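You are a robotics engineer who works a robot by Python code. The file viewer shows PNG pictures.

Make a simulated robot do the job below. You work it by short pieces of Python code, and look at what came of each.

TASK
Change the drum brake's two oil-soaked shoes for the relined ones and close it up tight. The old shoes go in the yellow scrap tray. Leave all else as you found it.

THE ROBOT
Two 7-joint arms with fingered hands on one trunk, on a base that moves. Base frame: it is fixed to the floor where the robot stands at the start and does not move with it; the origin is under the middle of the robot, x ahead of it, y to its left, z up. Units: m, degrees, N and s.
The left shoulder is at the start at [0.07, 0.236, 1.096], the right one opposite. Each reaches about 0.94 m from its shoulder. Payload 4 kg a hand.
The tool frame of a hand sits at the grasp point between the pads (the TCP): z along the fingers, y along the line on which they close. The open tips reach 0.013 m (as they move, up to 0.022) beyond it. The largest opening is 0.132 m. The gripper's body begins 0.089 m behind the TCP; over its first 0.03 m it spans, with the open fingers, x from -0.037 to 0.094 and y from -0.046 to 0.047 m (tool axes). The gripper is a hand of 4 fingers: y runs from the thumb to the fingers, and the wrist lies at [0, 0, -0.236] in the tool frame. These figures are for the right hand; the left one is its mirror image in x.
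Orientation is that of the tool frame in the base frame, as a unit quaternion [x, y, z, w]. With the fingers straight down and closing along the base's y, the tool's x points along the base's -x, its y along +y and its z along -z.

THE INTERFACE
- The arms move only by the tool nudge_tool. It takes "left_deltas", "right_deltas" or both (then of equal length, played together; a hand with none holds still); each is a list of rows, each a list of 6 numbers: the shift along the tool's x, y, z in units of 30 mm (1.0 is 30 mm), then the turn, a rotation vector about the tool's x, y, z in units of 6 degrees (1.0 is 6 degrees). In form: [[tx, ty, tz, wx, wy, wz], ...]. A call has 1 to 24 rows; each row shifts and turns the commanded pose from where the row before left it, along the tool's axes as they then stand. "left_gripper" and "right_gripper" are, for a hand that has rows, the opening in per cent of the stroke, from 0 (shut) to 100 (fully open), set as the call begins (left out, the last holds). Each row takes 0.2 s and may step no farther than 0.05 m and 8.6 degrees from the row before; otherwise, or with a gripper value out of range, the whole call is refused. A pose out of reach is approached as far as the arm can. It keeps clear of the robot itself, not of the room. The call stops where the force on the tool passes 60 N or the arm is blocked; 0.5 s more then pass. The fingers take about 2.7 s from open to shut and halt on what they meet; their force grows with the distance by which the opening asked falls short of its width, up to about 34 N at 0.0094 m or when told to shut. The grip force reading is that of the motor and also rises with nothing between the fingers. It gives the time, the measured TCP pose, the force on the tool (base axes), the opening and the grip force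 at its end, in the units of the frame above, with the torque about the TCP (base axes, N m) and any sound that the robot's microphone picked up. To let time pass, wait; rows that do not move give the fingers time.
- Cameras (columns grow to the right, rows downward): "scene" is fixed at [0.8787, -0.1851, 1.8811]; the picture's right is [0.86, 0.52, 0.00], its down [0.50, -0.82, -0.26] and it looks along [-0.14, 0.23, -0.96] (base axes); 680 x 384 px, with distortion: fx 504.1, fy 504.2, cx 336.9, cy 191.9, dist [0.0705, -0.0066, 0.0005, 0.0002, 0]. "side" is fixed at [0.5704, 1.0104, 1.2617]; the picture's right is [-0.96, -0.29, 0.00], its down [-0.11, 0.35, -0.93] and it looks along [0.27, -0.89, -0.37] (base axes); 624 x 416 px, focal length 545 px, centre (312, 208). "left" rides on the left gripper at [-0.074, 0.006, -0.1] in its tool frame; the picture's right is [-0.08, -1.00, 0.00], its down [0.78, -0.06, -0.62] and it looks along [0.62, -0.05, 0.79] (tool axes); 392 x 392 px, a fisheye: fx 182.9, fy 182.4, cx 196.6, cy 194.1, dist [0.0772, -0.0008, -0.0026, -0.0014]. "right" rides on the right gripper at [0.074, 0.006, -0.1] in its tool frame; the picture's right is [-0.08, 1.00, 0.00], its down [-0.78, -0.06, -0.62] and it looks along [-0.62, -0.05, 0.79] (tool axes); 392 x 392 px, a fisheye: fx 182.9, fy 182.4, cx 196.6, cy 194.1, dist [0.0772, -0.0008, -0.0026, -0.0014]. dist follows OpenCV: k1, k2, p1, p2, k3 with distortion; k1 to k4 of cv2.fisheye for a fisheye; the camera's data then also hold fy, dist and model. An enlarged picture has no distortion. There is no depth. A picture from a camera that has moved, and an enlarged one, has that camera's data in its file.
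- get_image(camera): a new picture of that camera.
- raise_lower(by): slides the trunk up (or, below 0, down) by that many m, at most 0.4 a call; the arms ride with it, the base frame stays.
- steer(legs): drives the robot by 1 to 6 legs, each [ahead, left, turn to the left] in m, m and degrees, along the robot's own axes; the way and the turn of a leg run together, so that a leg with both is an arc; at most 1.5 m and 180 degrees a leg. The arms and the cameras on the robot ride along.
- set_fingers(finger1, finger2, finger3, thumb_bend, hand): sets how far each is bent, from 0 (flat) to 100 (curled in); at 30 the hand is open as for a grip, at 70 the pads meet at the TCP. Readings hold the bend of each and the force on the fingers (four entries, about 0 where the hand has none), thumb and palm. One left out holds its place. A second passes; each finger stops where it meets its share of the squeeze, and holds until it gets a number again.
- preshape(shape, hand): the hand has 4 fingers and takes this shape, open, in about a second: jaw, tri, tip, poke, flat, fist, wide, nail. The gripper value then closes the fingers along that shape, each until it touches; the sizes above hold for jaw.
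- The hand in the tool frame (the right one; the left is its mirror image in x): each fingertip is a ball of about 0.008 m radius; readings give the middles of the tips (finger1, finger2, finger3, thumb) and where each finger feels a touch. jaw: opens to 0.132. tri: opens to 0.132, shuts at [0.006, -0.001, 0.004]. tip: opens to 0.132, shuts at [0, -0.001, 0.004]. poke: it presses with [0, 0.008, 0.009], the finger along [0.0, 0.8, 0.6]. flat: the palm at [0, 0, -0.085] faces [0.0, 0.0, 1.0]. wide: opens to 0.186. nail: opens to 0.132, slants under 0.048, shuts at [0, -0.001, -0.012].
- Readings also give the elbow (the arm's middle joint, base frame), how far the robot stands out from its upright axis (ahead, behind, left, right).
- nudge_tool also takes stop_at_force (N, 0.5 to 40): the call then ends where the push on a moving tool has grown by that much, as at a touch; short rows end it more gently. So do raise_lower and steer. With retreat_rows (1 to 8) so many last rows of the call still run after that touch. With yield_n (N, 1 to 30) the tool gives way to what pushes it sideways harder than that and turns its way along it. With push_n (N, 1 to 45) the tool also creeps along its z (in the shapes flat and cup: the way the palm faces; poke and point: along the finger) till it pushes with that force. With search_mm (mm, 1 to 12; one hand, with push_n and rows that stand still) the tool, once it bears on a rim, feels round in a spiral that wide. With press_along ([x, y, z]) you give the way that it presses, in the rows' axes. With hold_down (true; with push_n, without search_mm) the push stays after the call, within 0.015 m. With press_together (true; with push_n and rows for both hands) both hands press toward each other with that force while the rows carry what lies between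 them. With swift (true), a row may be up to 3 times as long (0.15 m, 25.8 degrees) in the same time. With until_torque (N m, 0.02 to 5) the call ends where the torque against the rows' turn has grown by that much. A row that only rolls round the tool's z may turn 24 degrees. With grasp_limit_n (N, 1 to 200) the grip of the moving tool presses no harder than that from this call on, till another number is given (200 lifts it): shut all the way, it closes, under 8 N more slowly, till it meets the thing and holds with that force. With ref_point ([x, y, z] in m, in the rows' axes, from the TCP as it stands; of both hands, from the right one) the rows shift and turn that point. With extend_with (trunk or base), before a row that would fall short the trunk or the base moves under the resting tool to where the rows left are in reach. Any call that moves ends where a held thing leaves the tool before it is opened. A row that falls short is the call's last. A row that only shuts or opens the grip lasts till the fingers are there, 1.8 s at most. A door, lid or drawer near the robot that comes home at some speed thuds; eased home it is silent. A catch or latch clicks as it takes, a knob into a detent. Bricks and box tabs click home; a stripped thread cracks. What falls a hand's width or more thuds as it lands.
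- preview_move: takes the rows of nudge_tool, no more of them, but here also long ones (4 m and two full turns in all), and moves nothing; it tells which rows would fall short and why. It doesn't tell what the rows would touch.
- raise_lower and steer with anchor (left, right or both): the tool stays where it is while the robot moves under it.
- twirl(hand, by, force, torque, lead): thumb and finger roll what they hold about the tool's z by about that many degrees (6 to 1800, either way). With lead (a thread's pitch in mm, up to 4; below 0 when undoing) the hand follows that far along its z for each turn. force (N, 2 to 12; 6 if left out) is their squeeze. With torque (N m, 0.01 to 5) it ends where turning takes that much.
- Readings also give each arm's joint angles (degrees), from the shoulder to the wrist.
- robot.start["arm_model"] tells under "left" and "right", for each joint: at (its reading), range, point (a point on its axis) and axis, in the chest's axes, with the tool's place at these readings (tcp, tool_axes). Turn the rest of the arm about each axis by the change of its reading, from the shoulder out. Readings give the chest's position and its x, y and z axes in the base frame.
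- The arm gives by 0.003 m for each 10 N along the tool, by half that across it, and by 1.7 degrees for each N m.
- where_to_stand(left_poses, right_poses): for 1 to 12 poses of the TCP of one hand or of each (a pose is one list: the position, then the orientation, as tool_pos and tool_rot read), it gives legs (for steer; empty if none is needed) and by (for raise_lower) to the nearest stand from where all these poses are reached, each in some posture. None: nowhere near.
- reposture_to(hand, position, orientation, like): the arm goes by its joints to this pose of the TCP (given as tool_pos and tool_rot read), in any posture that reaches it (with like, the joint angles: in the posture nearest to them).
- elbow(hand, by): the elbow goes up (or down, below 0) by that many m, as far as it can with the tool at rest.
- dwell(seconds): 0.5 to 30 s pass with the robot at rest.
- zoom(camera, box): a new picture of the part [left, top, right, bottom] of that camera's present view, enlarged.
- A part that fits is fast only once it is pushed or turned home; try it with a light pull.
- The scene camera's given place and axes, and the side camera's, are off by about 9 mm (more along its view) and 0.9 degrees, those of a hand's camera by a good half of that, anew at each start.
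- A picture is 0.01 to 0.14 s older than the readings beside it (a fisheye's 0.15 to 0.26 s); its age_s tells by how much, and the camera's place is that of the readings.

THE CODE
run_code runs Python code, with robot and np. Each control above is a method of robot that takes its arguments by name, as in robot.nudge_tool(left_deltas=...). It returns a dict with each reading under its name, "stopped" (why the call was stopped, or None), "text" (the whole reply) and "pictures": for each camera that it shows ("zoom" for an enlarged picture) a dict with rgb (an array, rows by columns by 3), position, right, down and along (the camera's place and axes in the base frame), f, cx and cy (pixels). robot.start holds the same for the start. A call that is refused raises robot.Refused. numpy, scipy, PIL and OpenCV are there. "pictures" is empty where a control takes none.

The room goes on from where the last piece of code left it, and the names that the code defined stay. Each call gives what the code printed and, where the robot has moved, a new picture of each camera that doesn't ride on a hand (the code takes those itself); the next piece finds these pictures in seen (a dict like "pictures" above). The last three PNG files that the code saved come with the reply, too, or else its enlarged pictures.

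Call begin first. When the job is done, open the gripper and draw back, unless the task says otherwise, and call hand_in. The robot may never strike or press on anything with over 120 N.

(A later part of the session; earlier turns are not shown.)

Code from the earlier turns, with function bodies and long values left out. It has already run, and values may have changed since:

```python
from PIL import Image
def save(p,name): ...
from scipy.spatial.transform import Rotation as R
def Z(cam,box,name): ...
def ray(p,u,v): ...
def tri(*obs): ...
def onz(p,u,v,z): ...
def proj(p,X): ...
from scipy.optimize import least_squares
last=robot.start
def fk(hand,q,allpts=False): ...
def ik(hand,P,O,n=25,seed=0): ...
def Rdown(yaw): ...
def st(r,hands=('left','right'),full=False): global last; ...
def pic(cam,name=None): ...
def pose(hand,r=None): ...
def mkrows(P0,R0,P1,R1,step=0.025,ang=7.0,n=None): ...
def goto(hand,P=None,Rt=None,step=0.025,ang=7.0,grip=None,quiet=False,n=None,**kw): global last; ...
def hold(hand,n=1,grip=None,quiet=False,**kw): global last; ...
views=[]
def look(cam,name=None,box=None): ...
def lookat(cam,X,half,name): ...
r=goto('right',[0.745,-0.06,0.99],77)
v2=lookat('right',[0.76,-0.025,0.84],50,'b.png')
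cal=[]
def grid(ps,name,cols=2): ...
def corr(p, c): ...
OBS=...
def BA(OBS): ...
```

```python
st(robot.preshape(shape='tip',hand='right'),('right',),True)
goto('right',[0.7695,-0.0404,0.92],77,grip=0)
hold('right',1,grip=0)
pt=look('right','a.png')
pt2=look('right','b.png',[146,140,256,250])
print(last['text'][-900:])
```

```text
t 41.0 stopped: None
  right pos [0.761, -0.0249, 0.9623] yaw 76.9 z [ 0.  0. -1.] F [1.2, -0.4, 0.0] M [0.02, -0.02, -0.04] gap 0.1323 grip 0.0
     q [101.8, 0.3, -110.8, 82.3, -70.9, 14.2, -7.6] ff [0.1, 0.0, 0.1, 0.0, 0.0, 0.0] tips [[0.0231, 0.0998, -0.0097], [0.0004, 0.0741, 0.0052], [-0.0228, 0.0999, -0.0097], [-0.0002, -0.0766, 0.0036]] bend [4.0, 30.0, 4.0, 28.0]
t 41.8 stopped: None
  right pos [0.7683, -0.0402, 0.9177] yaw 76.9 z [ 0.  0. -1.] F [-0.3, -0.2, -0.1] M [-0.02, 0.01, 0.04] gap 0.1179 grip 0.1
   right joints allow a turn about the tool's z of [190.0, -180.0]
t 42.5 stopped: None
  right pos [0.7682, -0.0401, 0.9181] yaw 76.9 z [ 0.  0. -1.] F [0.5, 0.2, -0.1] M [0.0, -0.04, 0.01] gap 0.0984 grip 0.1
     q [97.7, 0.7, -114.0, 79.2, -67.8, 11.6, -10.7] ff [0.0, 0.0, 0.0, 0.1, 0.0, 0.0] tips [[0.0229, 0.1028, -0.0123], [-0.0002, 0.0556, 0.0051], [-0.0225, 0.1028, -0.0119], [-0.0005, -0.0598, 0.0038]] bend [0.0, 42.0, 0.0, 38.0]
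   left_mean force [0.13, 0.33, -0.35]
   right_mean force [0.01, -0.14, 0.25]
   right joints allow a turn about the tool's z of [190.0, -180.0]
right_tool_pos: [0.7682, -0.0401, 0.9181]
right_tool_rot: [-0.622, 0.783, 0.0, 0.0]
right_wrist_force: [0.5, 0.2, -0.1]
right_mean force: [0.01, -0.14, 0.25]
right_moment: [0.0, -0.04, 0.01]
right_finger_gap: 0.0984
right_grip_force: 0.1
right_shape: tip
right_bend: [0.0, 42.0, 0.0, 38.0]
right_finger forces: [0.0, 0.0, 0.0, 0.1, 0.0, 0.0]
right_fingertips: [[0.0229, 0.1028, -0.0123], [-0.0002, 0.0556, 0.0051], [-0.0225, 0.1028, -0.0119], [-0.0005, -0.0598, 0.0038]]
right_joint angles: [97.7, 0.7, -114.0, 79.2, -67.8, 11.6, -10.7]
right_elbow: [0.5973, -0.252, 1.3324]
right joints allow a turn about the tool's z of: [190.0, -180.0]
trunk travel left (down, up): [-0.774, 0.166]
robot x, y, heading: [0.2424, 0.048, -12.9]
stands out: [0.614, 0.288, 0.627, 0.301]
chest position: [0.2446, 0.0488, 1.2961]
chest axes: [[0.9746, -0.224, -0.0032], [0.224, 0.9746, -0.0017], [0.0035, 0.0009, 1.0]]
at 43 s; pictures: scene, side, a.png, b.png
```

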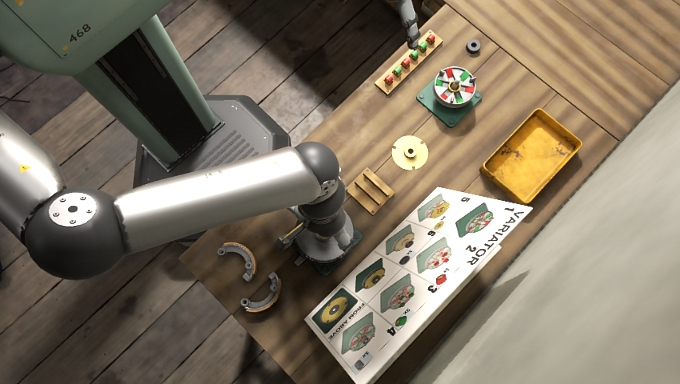

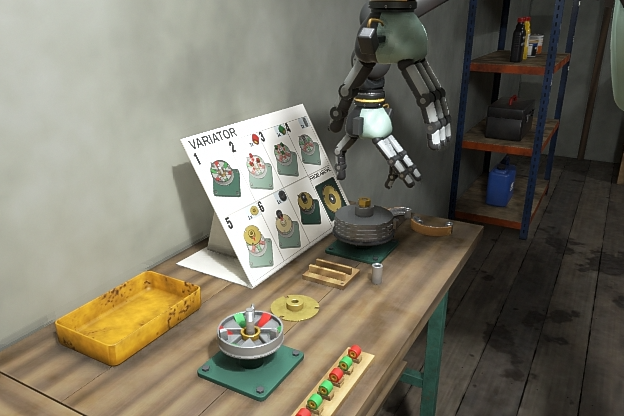

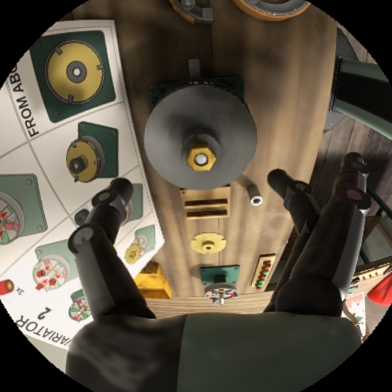

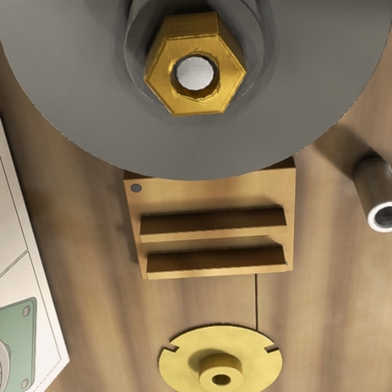

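```python
st(robot.dwell(seconds=1.5),('right',),True)
pt2=look('right','b.png',[146,140,256,250])
r=goto('right',[0.7695,-0.0404,0.885],77)
r=goto('right',[0.7695,-0.0404,0.86],77,step=0.002,stop_at_force=2.5)
print(r['right_fingertips'])
pt3=look('right','a.png',[146,140,256,250])
ps=look('side','c.png',[320,160,424,250])
```

```text
t 46.4 stopped: None
  right pos [0.7683, -0.0402, 0.918] yaw 76.9 z [ 0.  0. -1.] F [0.7, -0.1, -0.4] M [0.04, 0.01, -0.02] gap 0.0 grip 0.1
     q [97.7, 0.7, -114.0, 79.2, -67.8, 11.6, -10.7] ff [0.0, 0.1, 0.0, 0.1, 0.1, 0.1] tips [[0.0229, 0.1028, -0.0123], [0.0, 0.0038, 0.0046], [-0.0225, 0.1028, -0.0119], [0.0, -0.0124, 0.0037]] bend [0.0, 71.0, 0.0, 69.0]
   left_mean force [-0.04, -0.02, -0.07]
   right_mean force [-0.06, 0.08, 0.1]
t 47.3 stopped: None
  right pos [0.769, -0.0414, 0.8871] yaw 76.9 z [ 0.004 -0.002 -1.   ] F [1.2, -0.7, 5.4] M [-0.03, -0.07, -0.02] gap 0.0 grip 33.8
   right joints allow a turn about the tool's z of [190.0, -180.0]
t 48.3 stopped: stopped in row 2 (right hand): the force on the tool changed by as much as was asked; the commanded pose now lies on the row's line, as far along as the tool got
  right pos [0.7689, -0.0413, 0.887] yaw 77.1 z [ 0.001 -0.002 -1.   ] F [0.3, 0.1, 1.5] M [-0.03, 0.03, 0.04] gap 0.0 grip 33.7
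   right joints allow a turn about the tool's z of [190.0, -180.0]
   stopped in row 2 (right hand) the force on the tool changed by as much as was asked; the commanded pose now lies on the row's line, as far along as the tool got
[[0.0231, 0.0826, 0.0026], [0.0, 0.0038, 0.0046], [-0.0225, 0.0832, 0.0017], [-0.0001, -0.0048, 0.0025]]
at 48 s; pictures: scene, side, b.png, a.png, c.png
```

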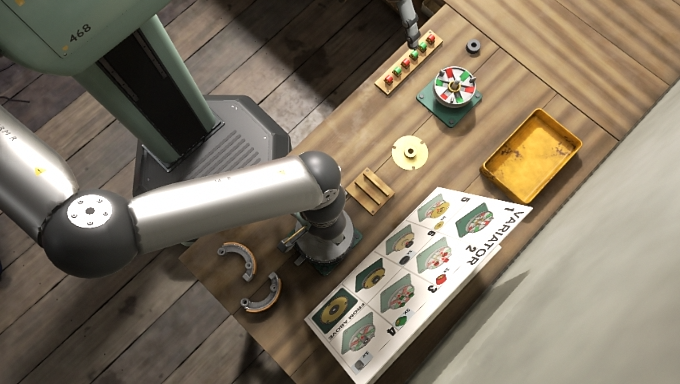

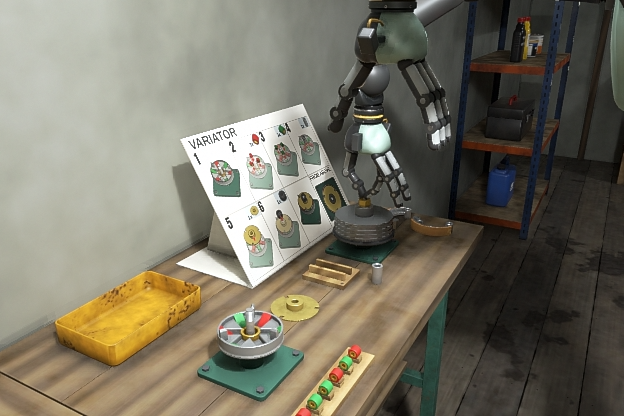

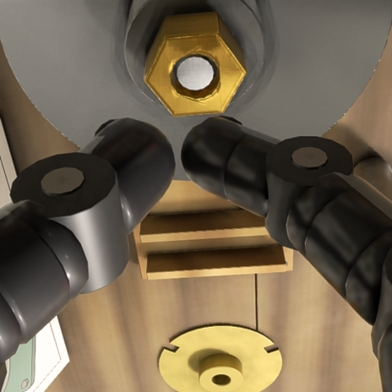

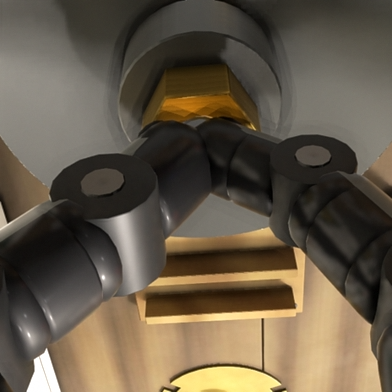

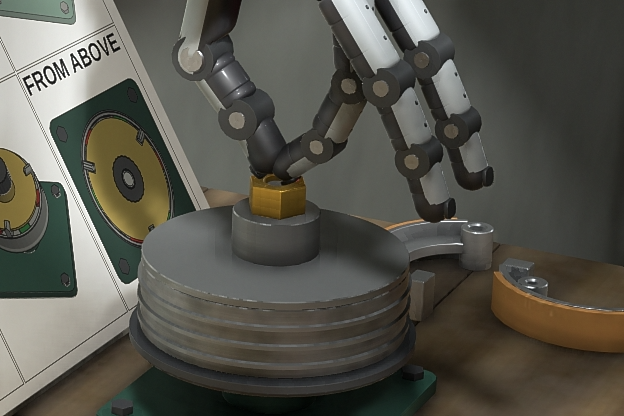

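```python
N_=np.array([0.9748,-0.2233,0]);T_=np.array([0.2233,0.9748,0])
def nt(n,t,z): return n*N_+t*T_+np.array([0,0,z])
def tont(X): return np.array([X@N_,X@T_,X[2]])
def up(hand,dz,**kw):
    P,_=pose(hand); return goto(hand,P+[0,0,dz],**kw)
up('right',0.02,quiet=True)
goto('right',np.array([0.7695,-0.0404,0.905])-0.042*T_,77,quiet=True)
goto('right',np.array([0.7695,-0.0404,0.87])-0.042*T_,77,quiet=True,stop_at_force=2.5)
r=up('right',-0.035,step=0.0015,stop_at_force=2);print(r['right_fingertips'])
ps=look('side','a.png',[320,170,424,260])
up('right',0.06,quiet=True)
goto('right',nt(0.64,0.14,0.90),77,quiet=True)
goto('right',nt(0.64,0.14,0.80),77,quiet=True,stop_at_force=2.5)
r=up('right',-0.035,step=0.0015,stop_at_force=2);print(r['right_fingertips'])
ps2=look('side','b.png',[360,200,464,290])
up('right',0.12)
```

```text
t 54.8 stopped: stopped in row 12 (right hand): the force on the tool changed by as much as was asked; the commanded pose now lies on the row's line, as far along as the tool got
  right pos [0.7608, -0.0832, 0.8543] yaw 77.0 z [ 0.  0. -1.] F [-0.5, 0.2, 0.2] M [-0.07, -0.02, 0.03] gap 0.0 grip 34.0
   right joints allow a turn about the tool's z of [200.0, -170.0]
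   stopped in row 12 (right hand) the force on the tool changed by as much as was asked; the commanded pose now lies on the row's line, as far along as the tool got
[[0.0227, 0.0799, 0.0028], [0.0, 0.0038, 0.0046], [-0.023, 0.0798, 0.0028], [-0.0001, -0.0048, 0.0025]]
t 66.2 stopped: stopped in row 19 (right hand): the force on the tool changed by as much as was asked; the commanded pose now lies on the row's line, as far along as the tool got
  right pos [0.6546, -0.0063, 0.7746] yaw 76.9 z [-0.004  0.005 -1.   ] F [0.3, 0.1, -0.1] M [-0.01, -0.01, -0.01] gap 0.0 grip 34.5
   right joints allow a turn about the tool's z of [180.0, -190.0]
   stopped in row 19 (right hand) the force on the tool changed by as much as was asked; the commanded pose now lies on the row's line, as far along as the tool got
[[0.0227, 0.0799, 0.0028], [0.0, 0.0038, 0.0046], [-0.023, 0.0798, 0.0028], [-0.0001, -0.0048, 0.0025]]
t 67.6 stopped: None
  right pos [0.6535, -0.0052, 0.894] yaw 76.9 z [-0.001  0.004 -1.   ] F [0.1, -0.3, 0.3] M [0.03, -0.02, -0.03] gap 0.0 grip 33.6
   right joints allow a turn about the tool's z of [170.0, -200.0]
at 68 s; pictures: scene, side, a.png, b.png
```

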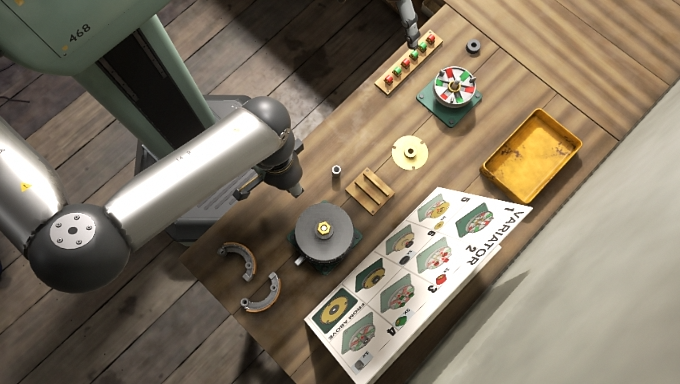

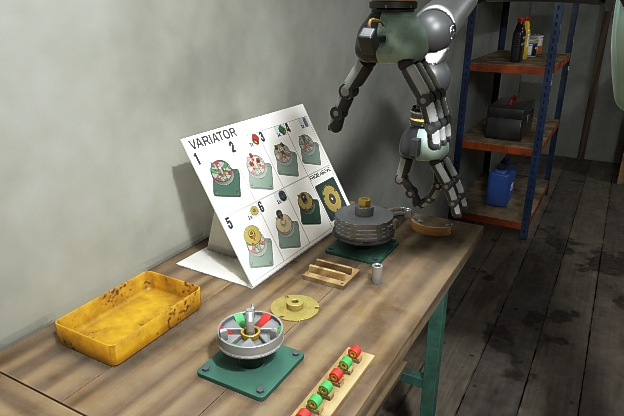

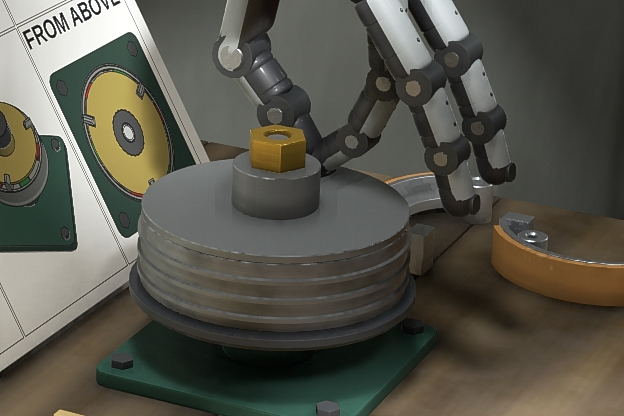

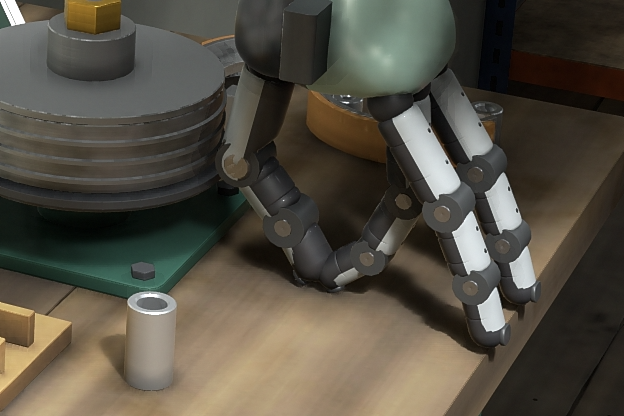

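```python
OBS['stud'].append((pt2,195,73)); OBS['screw'].append((pt2,136,188))
def BA(OBS,zp={},verbose=True):
    names=list(OBS);X0=np.concatenate([tri(*OBS[n])[0] for n in names])
    def f(x):
        res=[]
        for i,n in enumerate(names):
            for p,u,v in OBS[n]:
                res+=list((proj(corr(p,x[:6]),x[6+3*i:9+3*i])-[u,v])/1.5)
        for i,n in enumerate(names):
            if n in zp: res.append((x[8+3*i]-zp[n][0])/zp[n][1])
        return np.r_[res,x[:3]/0.004,x[3:6]/np.radians(0.5)]
    s=least_squares(f,np.r_[np.zeros(6),X0],x_scale=0.001)
    print('corr',s.x[:3],np.degrees(s.x[3:6]),'rms px',1.5*np.sqrt(np.mean(s.fun[:-6]**2)))
    C=np.linalg.inv(s.jac.T@s.jac);sd=np.sqrt(np.diag(C));print('sd',sd[:6])
    for i,n in enumerate(names): print(n,s.x[6+3*i:9+3*i],sd[6+3*i:9+3*i],'nt',tont(s.x[6+3*i:9+3*i]))
    if verbose: print(np.round(s.fun*1.5,1))
    return s.x[:6],{n:s.x[6+3*i:9+3*i] for i,n in enumerate(names)}
CR,LM=BA(OBS,{'stud':(0.871,0.002),'screw':(0.769,0.003),'NR':(0.769,0.003),'NL':(0.769,0.003)})
CC={'right':CR,'left':np.zeros(6)}
def C(p): return corr(p,CC[p['cam']]) if 'cam' in p else p
def oz(p,u,v,z): return onz(C(p),u,v,z)
hexp=[(170,38),(222,35),(246,71),(223,112),(175,115),(144,78)]
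H=np.array([oz(pt2,u,v,0.874) for u,v in hexp]);c=H.mean(0);print(c,np.linalg.norm(H-c,axis=1),np.degrees(np.arctan2((H-c)[:,1],(H-c)[:,0])))
rim=[(32,170),(322,170),(176,15),(176,317)]
print([oz(cal[0],u,v,0.84) for u,v in rim])
```

```text
corr [-0.0031 -0.0024 -0.0045] [-1.0977 -0.2801 -0.2019] rms px 1.0468569813301398
sd [0.0009 0.0014 0.0028 0.0046 0.0048 0.0062]
stud [ 0.7691 -0.0398  0.8697] [0.0003 0.0003 0.0015] nt [0.7586 0.133  0.8697]
tube [0.7117 0.1019 0.7926] [0.0014 0.0023 0.003 ] nt [0.671  0.2582 0.7926]
screw [0.8311 0.0665 0.7698] [0.0013 0.0015 0.0021] nt [0.7954 0.2504 0.7698]
NR [ 0.7072 -0.0785  0.7682] [0.0009 0.001  0.0022] nt [0.7069 0.0814 0.7682]
NL [0.7301 0.0219 0.7705] [0.0008 0.0008 0.0021] nt [0.7068 0.1844 0.7705]
FL [ 0.8302 -0.0003  0.7655] [0.001  0.0009 0.0037] nt [0.8093 0.1851 0.7655]
[-0.5 -2.3 -0.7 -0.3 -1.9  1.7  2.  -0.2 -0.2  3.   0.5 -1.2  1.  -1.6
 -0.3  0.1 -0.8  1.1 -0.4 -1.3 -0.9  1.4  0.6  0.3  1.2 -0.9 -1.  -0.4
 -0.5  0.7  0.4 -0.6  0.9 -0.   0.4  0.4  0.3 -0.4 -1.   0.4 -0.4  0.8
 -1.2 -0.9 -1.7 -3.3 -0.8 -0.6]
[ 0.7686 -0.0407  0.874 ] [0.0128 0.0132 0.0131 0.0134 0.0135 0.014 ] [ -74.6481 -135.732   169.1247  106.5057   46.9782  -14.8212]
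[array([ 0.8226, -0.0671,  0.84  ]), array([ 0.7089, -0.0314,  0.84  ]), array([ 0.7495, -0.0974,  0.84  ]), array([0.7892, 0.018 , 0.84  ])]
at 68 s; pictures: none, as the robot has not moved
```

```python
AX=np.array([0.7690,-0.0400,0])
def G(w): return float(np.clip(w/0.132*100,0,100))
def setgrip(hand,w,wait=1.0,**kw):
    hold(hand,1,grip=G(w),quiet=True,**kw)
    g=last[hand+'_finger_gap']
    for i in range(5):
        r=hold(hand,2,quiet=True)
        if abs(r[hand+'_finger_gap']-g)<0.0004: break
        g=r[hand+'_finger_gap']
    print('gap',r[hand+'_finger_gap'],'grip',r[hand+'_grip_force'],'ff',r[hand+'_finger forces'],'tips',r[hand+'_fingertips'],'F',r[hand+'_wrist_force'],'M',r[hand+'_moment'])
    return r
def fine(hand,P,Rt=None,tol=0.0006,it=2,**kw):
    for i in range(it):
        r=goto(hand,P,Rt,quiet=True,**kw)
        if r['stopped'] or np.linalg.norm(pose(hand)[0]-P)<tol: break
    st(r,(hand,));return r
up('right',0.03,quiet=True)
setgrip('right',0.040)
goto('right',AX+[0,0,0.92],45,quiet=True)
fine('right',AX+[0,0,0.895],45)
fine('right',AX+[0,0,0.875],45,stop_at_force=3)
look('right','a.png',[136,130,266,260]);look('side','b.png',[320,160,424,250]);
```

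```text
gap 0.0398 grip 0.1 ff [0.1, 0.0, 0.1, 0.1, 0.0, 0.1] tips [[0.0231, 0.1009, -0.0108], [0.0001, 0.0285, 0.0052], [-0.0237, 0.1015, -0.0109], [-0.0002, -0.0306, 0.0032]] F [0.0, -0.3, -0.7] M [-0.01, -0.02, -0.01]
t 72.8 stopped: None
  right pos [0.7685, -0.0401, 0.8951] yaw 45.0 z [ 0.007 -0.001 -1.   ] F [-1.1, 0.3, 0.3] M [-0.02, 0.0, 0.04] gap 0.0398 grip 0.2
   right joints allow a turn about the tool's z of [160.0, -210.0]
t 74.8 stopped: None
  right pos [0.7686, -0.039, 0.874] yaw 44.7 z [-0.005 -0.004 -1.   ] F [0.3, -0.1, -0.2] M [0.02, -0.04, 0.0] gap 0.0398 grip 0.1
   right joints allow a turn about the tool's z of [160.0, -210.0]
at 75 s; pictures: scene, side, a.png, b.png
```

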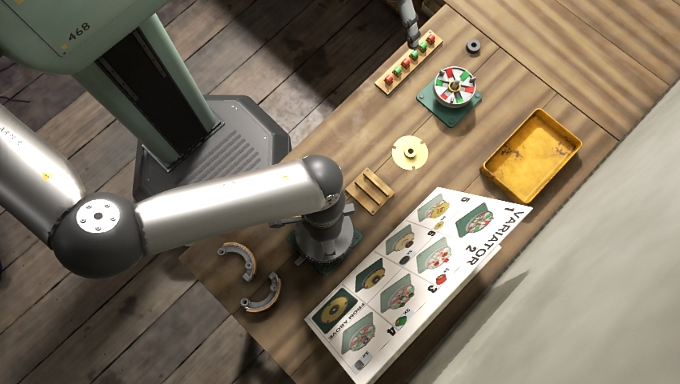

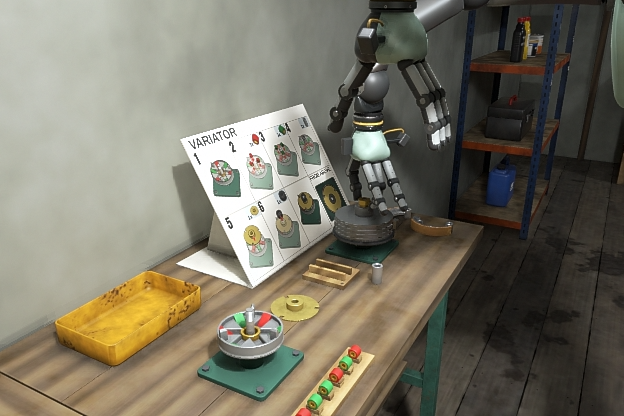

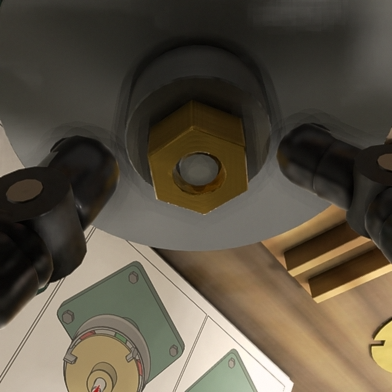

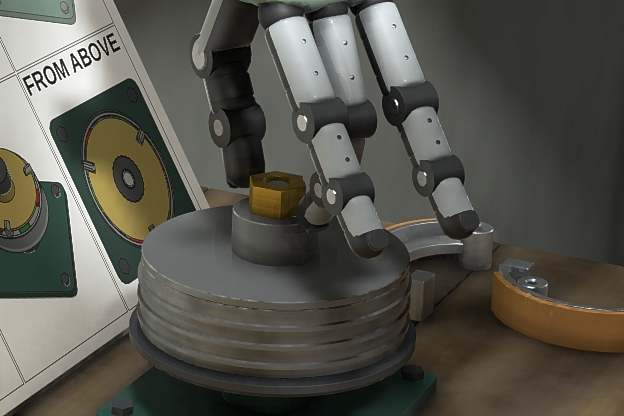

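```python
setgrip('right',0.0)
for i in range(8):
    r=robot.nudge_tool(right_deltas=[[0,0,0,0,0,-0.5]]); last=r
    Rm=R.from_quat(r['right_tool_rot']).as_matrix()
    print(round(np.degrees(np.arctan2(-Rm[0,1],Rm[1,1])),1),r['right_moment'],r['right_wrist_force'],r['right_finger_gap'],r['right_fingertips'][1],r['right_fingertips'][3],r['stopped'],[k for k in r if 'sound' in k or 'hear' in k])
look('right','a.png',[136,130,266,260]);look('side','b.png',[320,160,424,250]);
```

```text
gap 0.0205 grip 18.2 ff [0.1, 14.4, 0.1, 0.1, 13.0, 0.0] tips [[0.0228, 0.0963, -0.006], [-0.0003, 0.0166, 0.0053], [-0.0229, 0.0903, -0.003], [-0.0001, -0.0191, 0.0035]] F [-1.7, 1.0, 0.6] M [0.0, 0.03, 0.01]
47.8 [0.05, 0.08, -0.03] [-1.6, 1.1, 0.3] 0.0202 [-0.0003, 0.0166, 0.0053] [-0.0001, -0.0191, 0.0035] None []
50.8 [0.05, 0.04, -0.02] [-0.7, 0.5, -1.0] 0.0204 [-0.0003, 0.0166, 0.0053] [0.0008, -0.0185, 0.0031] None []
53.8 [0.04, 0.02, -0.02] [1.2, -0.2, -0.6] 0.0201 [0.0, 0.0154, 0.0043] [0.0009, -0.0178, 0.0016] None []
56.7 [0.02, -0.01, -0.03] [1.5, 1.0, 0.4] 0.0201 [0.0, 0.0154, 0.0043] [0.0009, -0.0178, 0.0016] None []
59.7 [0.03, 0.05, -0.02] [2.4, 0.8, -0.2] 0.02 [0.0, 0.0154, 0.0043] [0.0009, -0.0178, 0.0016] None []
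62.8 [0.06, 0.02, 0.0] [3.0, 1.5, -0.7] 0.02 [0.0, 0.0154, 0.0043] [0.0009, -0.0178, 0.0016] None []
65.7 [0.07, 0.07, -0.05] [2.4, 0.2, 0.1] 0.02 [0.0, 0.0154, 0.0043] [0.0009, -0.0178, 0.0016] None []
68.6 [0.03, 0.05, -0.04] [2.9, -0.2, -0.6] 0.02 [0.0, 0.0154, 0.0043] [0.0009, -0.0178, 0.0016] None []
at 83 s; pictures: scene, side, a.png, b.png
```

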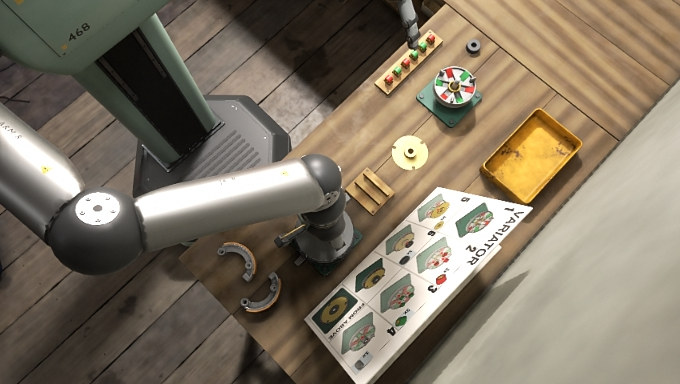

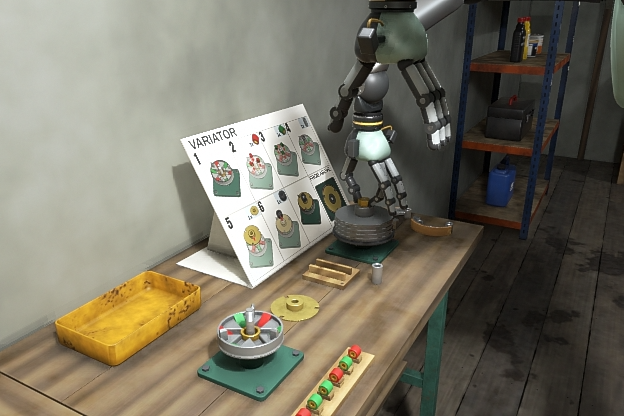

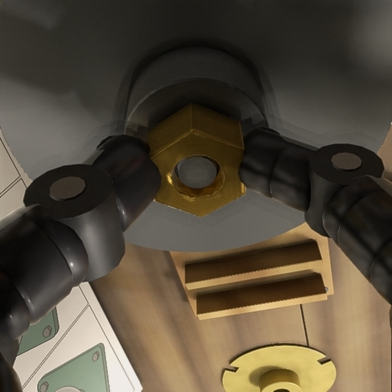

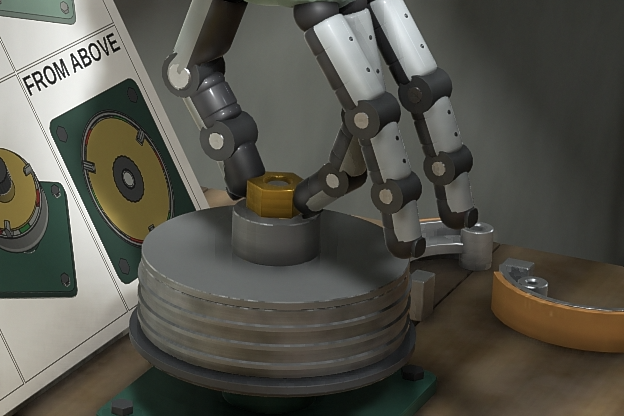

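```python
r=robot.twirl(hand='right',by=-360,lead=-2.0,force=6); st(r,('right',),True)
print(r['text'][:400]); print(r['text'][-300:])
look('right','a.png',[136,130,266,260]);look('side','b.png',[320,160,424,250]);
```

```text
t 117.7 stopped: None
  right pos [0.7709, -0.0371, 0.8772] yaw 68.7 z [-0.002 -0.004 -1.   ] F [0.5, 0.4, 0.6] M [0.01, -0.02, 0.0] gap 0.0291 grip 0.0
     q [88.2, 0.4, -109.1, 72.8, -71.2, 3.7, -8.2] ff [0.0, 0.0, 0.0, 0.0, 0.0, 0.0] tips [[0.0226, 0.1002, -0.0102], [0.0007, 0.0229, 0.005], [-0.0228, 0.101, -0.0118], [0.0004, -0.0254, 0.0046]] bend [2.0, 61.0, 2.0, 61.0]
   left_mean force [0.03, -0.05, -0.06]
   right_mean force [0.43, 0.16, 0.07]
   fingers rolled -360.0
   strokes 4
time: 117.7
left_tool_pos: [0.678, 0.299, 1.1]
left_tool_rot: [-0.622, 0.783, 0.0, 0.001]
left_wrist_force: [-0.5, -0.6, 0.3]
left_mean force: [0.03, -0.05, -0.06]
left_moment: [0.02, 0.02, -0.03]
left_finger_gap: 0.1316
left_grip_force: 0.0
left_shape: jaw
left_bend: [30.0, 30.0, 30.0, 30.0]
left_finger forces: [0.1, 0.0, 0.1, 0.0, 0.0, 0.0]
left_fingertips: [[-0.0229, 0.0741, 0.004], [0.0003, 0.
85]
trunk travel left (down, up): [-0.781, 0.159]
robot x, y, heading: [0.2424, 0.048, -12.9]
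stands out: [0.604, 0.288, 0.627, 0.299]
chest position: [0.2428, 0.0475, 1.3023]
chest axes: [[0.9746, -0.2239, -0.0033], [0.2239, 0.9746, -0.0017], [0.0036, 0.0009, 1.0]]
fingers rolled: -360.0
strokes: 4
at 118 s; pictures: scene, side, a.png, b.png
```

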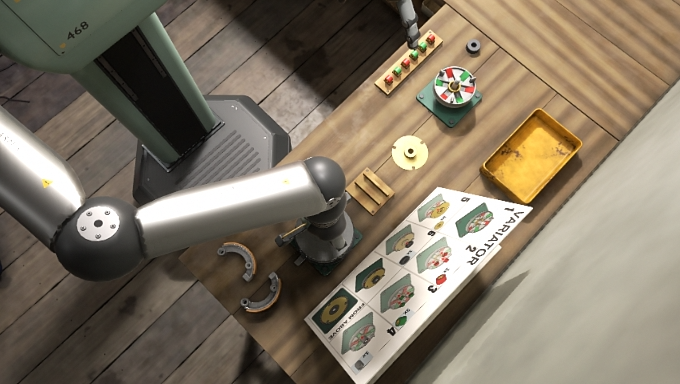

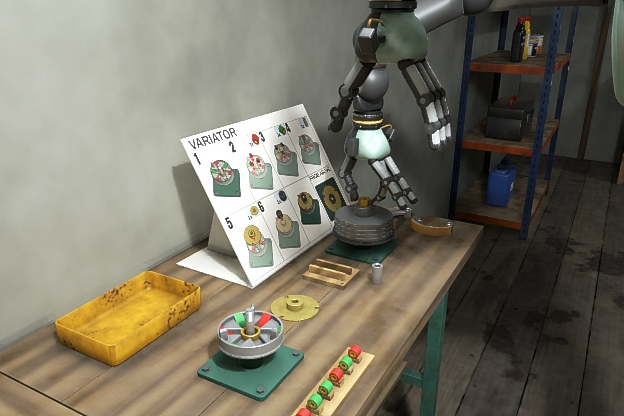

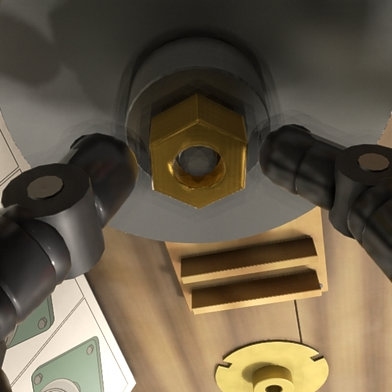

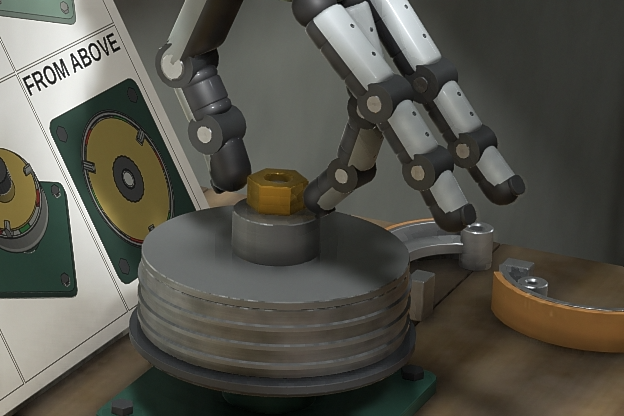

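```python
import time
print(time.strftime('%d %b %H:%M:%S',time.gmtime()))
print(oz(views[-2],198,166,0.876))
fine('right',AX+[0,0,0.877],68.7)
r=robot.twirl(hand='right',by=-1080,lead=-2.0,force=6); st(r,('right',),True)
look('right','a.png',[136,130,266,260]);look('side','b.png',[320,160,424,250]);
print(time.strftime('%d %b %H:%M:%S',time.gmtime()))
```

```text
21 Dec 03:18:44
[ 0.7691 -0.0407  0.876 ]
t 118.8 stopped: None
  right pos [0.7681, -0.0388, 0.8783] yaw 68.7 z [ 0.006  0.002 -1.   ] F [-0.8, 0.3, -0.2] M [0.03, 0.0, -0.04] gap 0.0291 grip 0.0
   right joints allow a turn about the tool's z of [180.0, -190.0]
t 182.6 stopped: None
  right pos [0.77, -0.0394, 0.8837] yaw -120.5 z [ 0.006  0.006 -1.   ] F [0.3, -0.1, 0.4] M [-0.01, 0.01, 0.04] gap 0.0274 grip 0.1
     q [99.5, -3.4, -126.0, 78.8, -54.9, 15.6, -168.1] ff [0.1, 0.1, 0.0, 0.1, 0.0, 0.0] tips [[0.0244, 0.1017, -0.0122], [-0.0001, 0.0221, 0.0047], [-0.0235, 0.0956, -0.0054], [-0.0001, -0.0243, 0.004]] bend [2.0, 61.0, 7.0, 62.0]
   left_mean force [-0.04, 0.03, -0.06]
   right_mean force [-0.12, -0.16, -0.07]
   fingers rolled -890.0
   strokes 6
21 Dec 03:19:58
at 183 s; pictures: scene, side, a.png, b.png
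```

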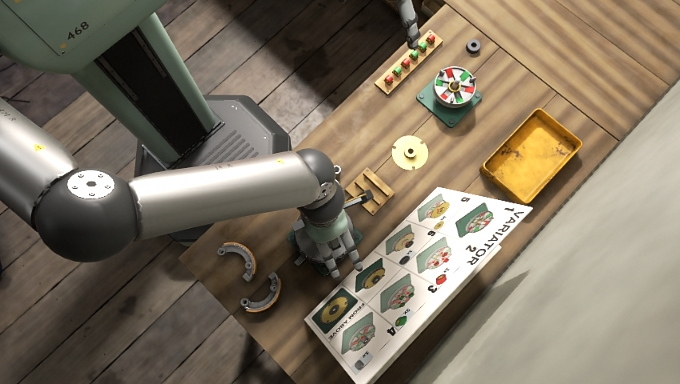

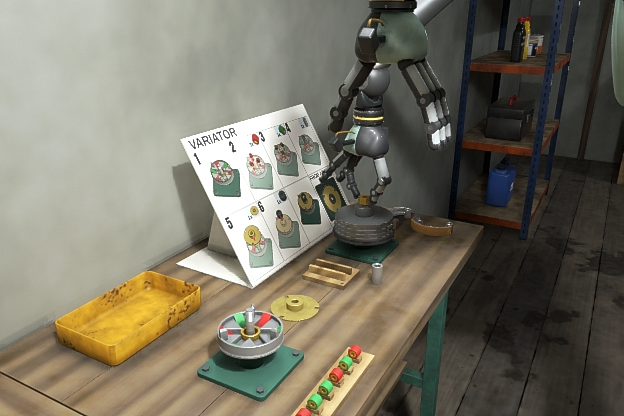

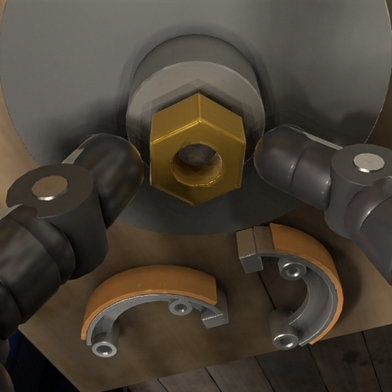

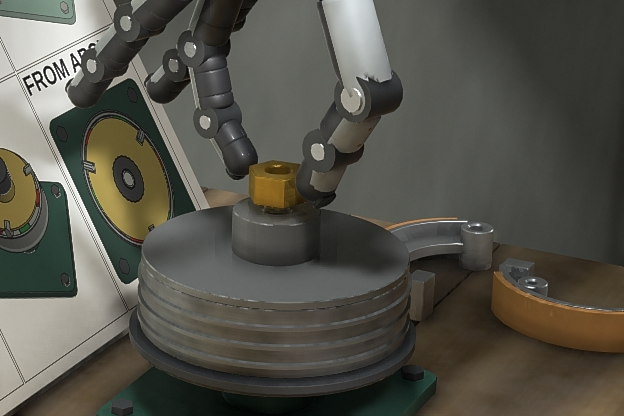

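```python
def extra(r):
    keys=set(k for k in robot.start)
    for ln in r['text'].split('\n'):
        k=ln.split(':')[0]
        if k not in keys and 'mean force' not in k and 'joints allow' not in k: print('   >>',ln)
extra(r)
setgrip('right',0.038)
goto('right',AX+[0,0,0.881],160,ang=8,quiet=True)
fine('right',AX+[0,0,0.881],60,ang=8)
look('right','a.png',[136,130,266,260]);
```

```text
>> fingers rolled: -890.0
   >> strokes: 6
gap 0.0369 grip 0.1 ff [0.0, 0.0, 0.1, 0.1, 0.1, 0.1] tips [[0.0244, 0.1017, -0.0122], [0.0001, 0.0268, 0.0053], [-0.023, 0.1023, -0.0125], [-0.0003, -0.0284, 0.0039]] F [-0.4, -0.3, 0.0] M [0.03, 0.02, 0.01]
t 190.0 stopped: None
  right pos [0.7697, -0.0401, 0.8815] yaw 59.9 z [ 0.004 -0.002 -1.   ] F [-0.5, 0.7, 0.3] M [-0.02, -0.01, -0.01] gap 0.0368 grip 0.0
   right joints allow a turn about the tool's z of [180.0, -200.0]
at 190 s; pictures: scene, side, a.png
```

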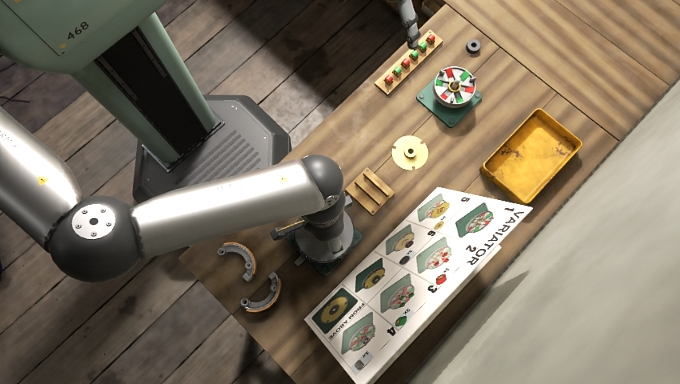

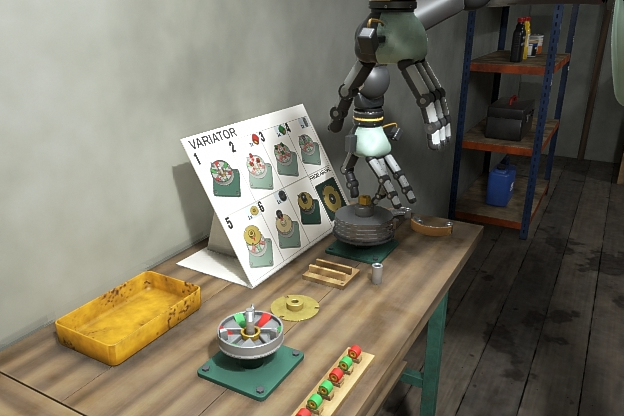

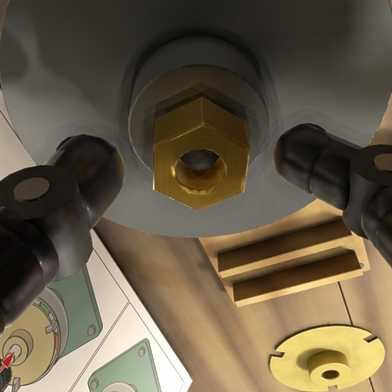

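```python
def yawof(hand):
    Rm=pose(hand)[1].as_matrix();return np.degrees(np.arctan2(-Rm[0,1],Rm[1,1]))
def spin(hand,deg,dz=0,rowdeg=15,P=None,**kw):
    # turn by deg about base z (anticlockwise from above), rising by dz; P: xy to end at
    global last
    n=int(np.ceil(abs(deg)/rowdeg)); P0,R0=pose(hand)
    rows=[[0,0,-dz/n/0.03,0,0,-deg/n/6]]*n
    r=robot.nudge_tool(**{hand+'_deltas':rows},**kw); last=r; return r
def mf(hand,n=3):
    r=hold(hand,n,quiet=True); return np.array(r[hand+'_mean force'])
def sounds(r):
    return [ln for ln in r['text'].split('\n') if any(w in ln for w in('sound','click','thud','crack','heard','mic'))]
zn=0.8805; turned=0; free=False
for k in range(4):
    goto('right',AX+[0,0,zn],0,ang=8,quiet=True)
    fine('right',AX+[0,0,zn],0)
    setgrip('right',0.0,grasp_limit_n=10)
    r=spin('right',180,0.00075);turned+=180;zn+=0.00075
    print('after turn',pose('right')[0],round(yawof('right'),1),mf('right'),r['right_moment'],r['stopped'],sounds(r))
    z0=pose('right')[0][2]
    r=robot.nudge_tool(right_deltas=[[0,0,-0.0007/0.03,0,0,0]]*5,stop_at_force=2.5);last=r
    print('pull',pose('right')[0][2]-z0,r['stopped'],mf('right'),sounds(r))
    look('side','b.png',[320,160,424,250])
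    if not r['stopped']:
        free=True;break
    setgrip('right',0.036)
    spin('right',-180)
print(turned,free)
look('right','a.png',[136,130,266,260]);
```

```text
t 193.3 stopped: None
  right pos [0.7689, -0.0411, 0.8796] yaw 0.1 z [-0.002 -0.    -1.   ] F [0.6, -0.1, 0.5] M [0.01, 0.01, 0.0] gap 0.0368 grip 0.0
   right joints allow a turn about the tool's z of [120.0, -260.0]
gap 0.0203 grip 9.7 ff [0.0, 8.8, 0.0, 0.0, 8.2, 0.0] tips [[0.0225, 0.0851, 0.0013], [0.0002, 0.0189, 0.0046], [-0.0227, 0.0853, 0.0019], [0.0002, -0.0177, 0.0031]] F [0.4, 1.6, 0.5] M [0.01, -0.01, -0.03]
after turn [ 0.7703 -0.0388  0.8795] -179.4 [5.94 1.74 0.21] [0.04, -0.04, 0.02] None []
pull 0.0022999999999999687 None [ 1.62  0.59 -0.31] []
180 True
at 201 s; pictures: scene, side, b.png, a.png
```

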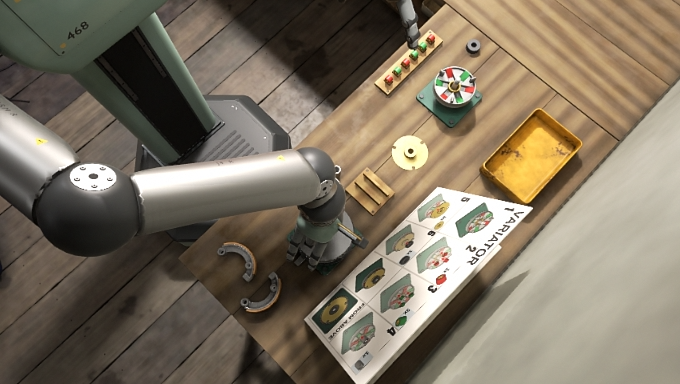

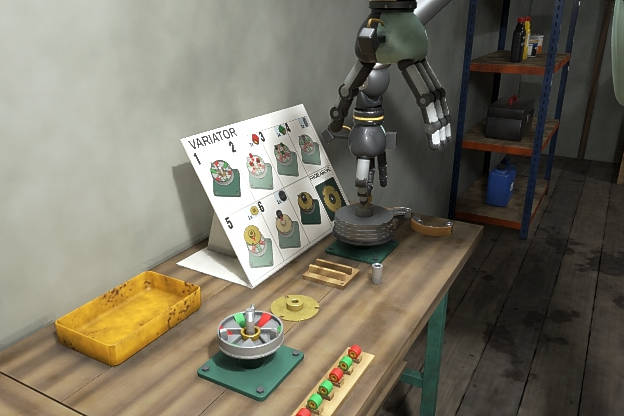

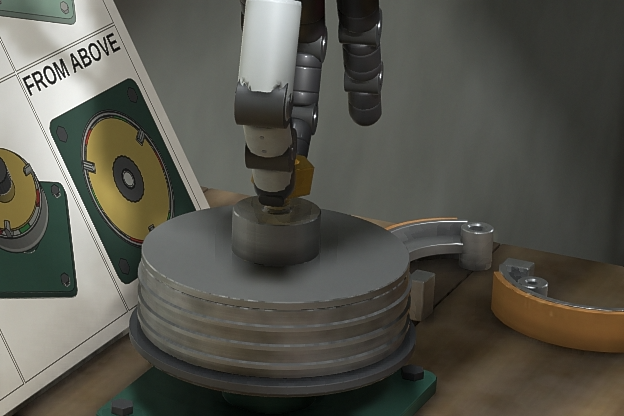

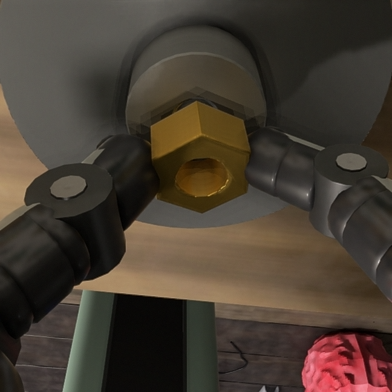

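```python
P=pose('right')[0];print(P)
r=goto('right',P+[0.0007,0.0003,0.012],step=0.001,stop_at_force=3)
print(mf('right'))
look('side','b.png',[320,160,424,250]);look('right','a.png',[136,130,266,260]);
```

```text
[ 0.7685 -0.039   0.8838]
t 204.0 stopped: None
  right pos [0.7694, -0.0388, 0.8941] yaw -179.9 z [-0.008 -0.002 -1.   ] F [-0.4, 0.3, 0.0] M [-0.04, -0.01, -0.02] gap 0.0203 grip 10.3
   right_touch [None, [0.0007, 0.0127, 0.0047], None, [-0.0007, -0.0112, 0.004]]
   right joints allow a turn about the tool's z of [290.0, -80.0]
[ 0.01  0.22 -0.08]
at 205 s; pictures: scene, side, b.png, a.png
```

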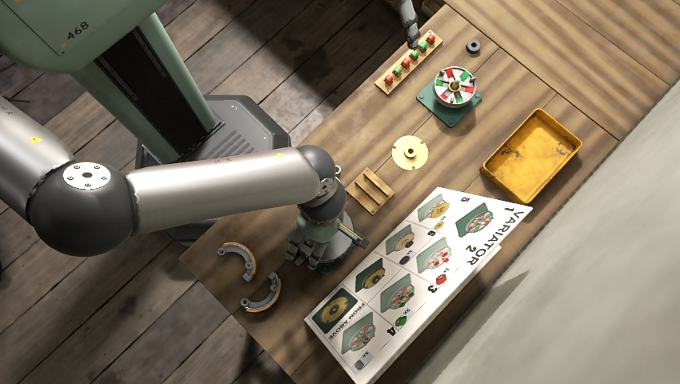

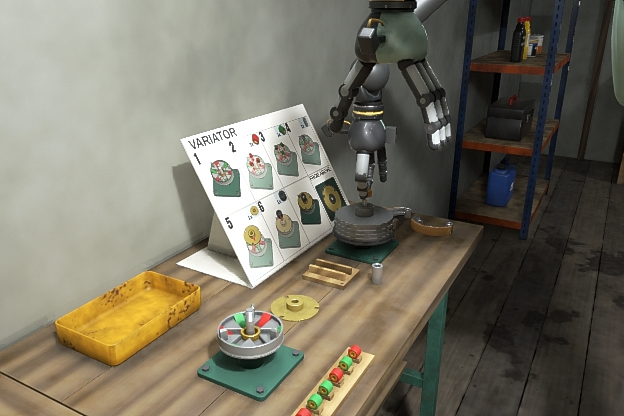

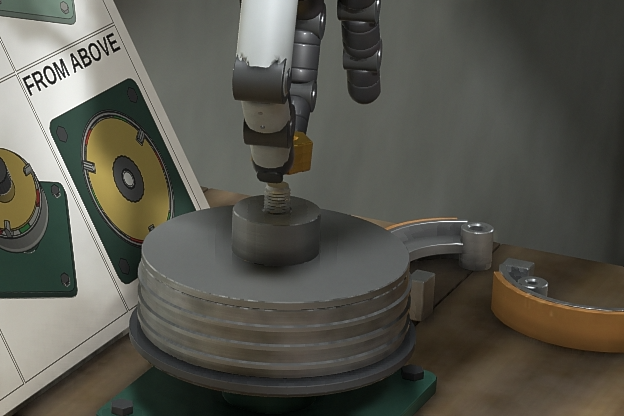

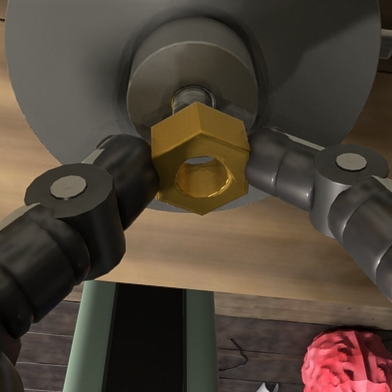

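```python
up('right',0.03,quiet=True)
NUT=nt(0.60,0.19,0)
goto('right',NUT+[0,0,0.92],77,ang=6,step=0.015,quiet=True)
goto('right',NUT+[0,0,0.79],77,step=0.015)
r=up('right',-0.025,step=0.001,stop_at_force=2)
look('side','b.png',[360,230,464,320]);look('right','a.png',[136,130,266,260]);
```

```text
t 211.9 stopped: None
  right pos [0.6272, 0.051, 0.791] yaw 77.1 z [ 0.005  0.004 -1.   ] F [0.1, 0.3, -0.2] M [0.01, -0.01, 0.01] gap 0.0197 grip 10.0
   right_touch [None, [-0.0001, 0.012, 0.0051], None, [0.0007, -0.012, 0.0036]]
   right joints allow a turn about the tool's z of [170.0, -190.0]
t 216.3 stopped: stopped in row 20 (right hand): the force on the tool changed by as much as was asked; the commanded pose now lies on the row's line, as far along as the tool got
  right pos [0.6289, 0.0507, 0.775] yaw 77.1 z [ 0.005  0.004 -1.   ] F [0.4, -0.8, 0.2] M [0.0, 0.02, -0.02] gap 0.0197 grip 9.9
   right_touch [None, [-0.0006, 0.0128, 0.0052], None, [0.0003, -0.012, 0.0041]]
   right joints allow a turn about the tool's z of [180.0, -190.0]
   stopped in row 20 (right hand) the force on the tool changed by as much as was asked; the commanded pose now lies on the row's line, as far along as the tool got
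at 216 s; pictures: scene, side, b.png, a.png
```

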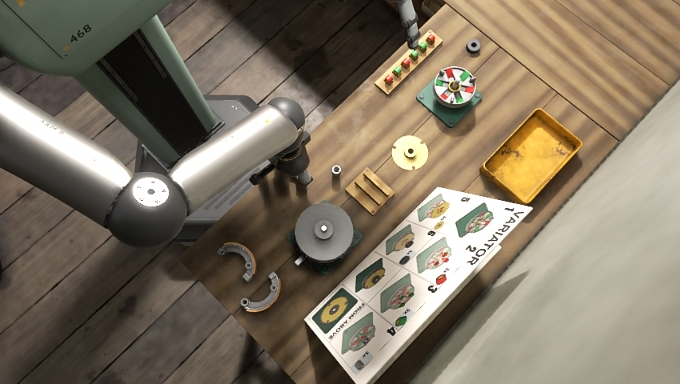

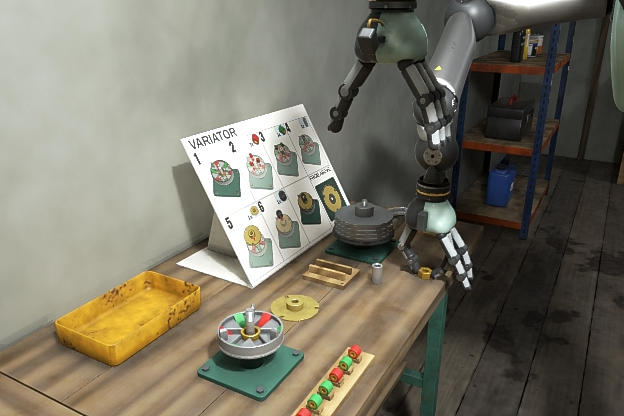

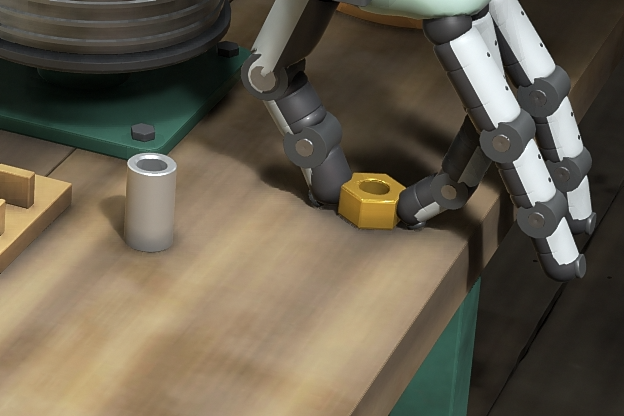

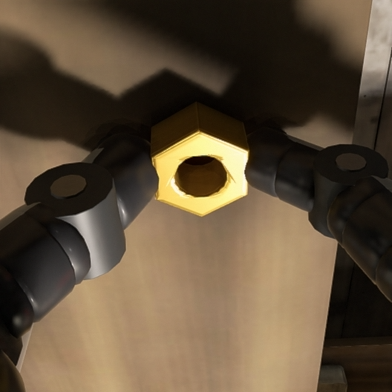

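```python
setgrip('right',0.040)
up('right',0.04,step=0.01,quiet=True)
pn=look('right',None,[136,100,266,230])
up('right',0.13,quiet=True)
goto('right',nt(0.60,-0.17,1.02),77)
calL=[]
goto('left',AX+[0,0,1.0],77,quiet=True)
for P,yaw in ((AX+[0,0,0.94],77),(AX+[0,0,0.94],-13),(AX+[0,0,0.94],167),(AX+[0,0,0.94],235)):
    goto('left',P,yaw,ang=8)
    hold('left',2,quiet=True)
    calL.append(lookat('left',AX+[0,0,0.84],70,None))
grid(calL,'a.png')
goto('left',AX+[0,0,0.95],77,ang=8)
save(pn,'b.png')
```

```text
gap 0.0402 grip 0.1 ff [0.0, 0.4, 0.0, 0.0, 0.0, 0.0] tips [[0.0232, 0.1024, -0.012], [0.0, 0.0284, 0.0054], [-0.0233, 0.1021, -0.0124], [0.0006, -0.0301, 0.0041]] F [0.1, -0.5, 0.2] M [-0.01, -0.01, 0.0]
t 226.1 stopped: None
  right pos [0.5487, -0.2991, 1.0214] yaw 77.2 z [-0.003 -0.01  -1.   ] F [-0.1, -0.8, 0.3] M [0.03, 0.04, 0.02] gap 0.0398 grip 0.1
   right joints allow a turn about the tool's z of [180.0, -150.0]
t 231.3 stopped: None
  left pos [0.7679, -0.0403, 0.941] yaw 76.9 z [-0.003  0.    -1.   ] F [-0.7, -0.1, 0.1] M [-0.02, 0.0, 0.0] gap 0.1316 grip 0.0
   left joints allow a turn about the tool's z of [180.0, -190.0]
t 234.5 stopped: None
  left pos [0.7689, -0.0408, 0.9393] yaw -12.7 z [-0.002  0.002 -1.   ] F [0.0, -0.2, 0.2] M [-0.01, 0.0, -0.01] gap 0.1316 grip 0.2
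   left joints allow a turn about the tool's z of [90.0, -280.0]
t 240.1 stopped: None
  left pos [0.7707, -0.0405, 0.939] yaw 167.0 z [ 0.004 -0.    -1.   ] F [-0.2, 0.0, -0.1] M [0.01, -0.02, -0.01] gap 0.1316 grip 0.0
   left joints allow a turn about the tool's z of [260.0, -100.0]
t 242.8 stopped: None
  left pos [0.7694, -0.0393, 0.9409] yaw -125.0 z [-0.002 -0.001 -1.   ] F [0.5, -0.1, 0.3] M [-0.01, 0.0, -0.01] gap 0.1316 grip 0.1
   left joints allow a turn about the tool's z of [330.0, -30.0]
t 247.7 stopped: None
  left pos [0.7681, -0.041, 0.9485] yaw 76.6 z [ 0.001 -0.007 -1.   ] F [-0.4, 0.2, 0.1] M [-0.03, 0.03, 0.03] gap 0.1316 grip 0.2
   left joints allow a turn about the tool's z of [180.0, -190.0]
at 248 s; pictures: scene, side, a.png, b.png
```

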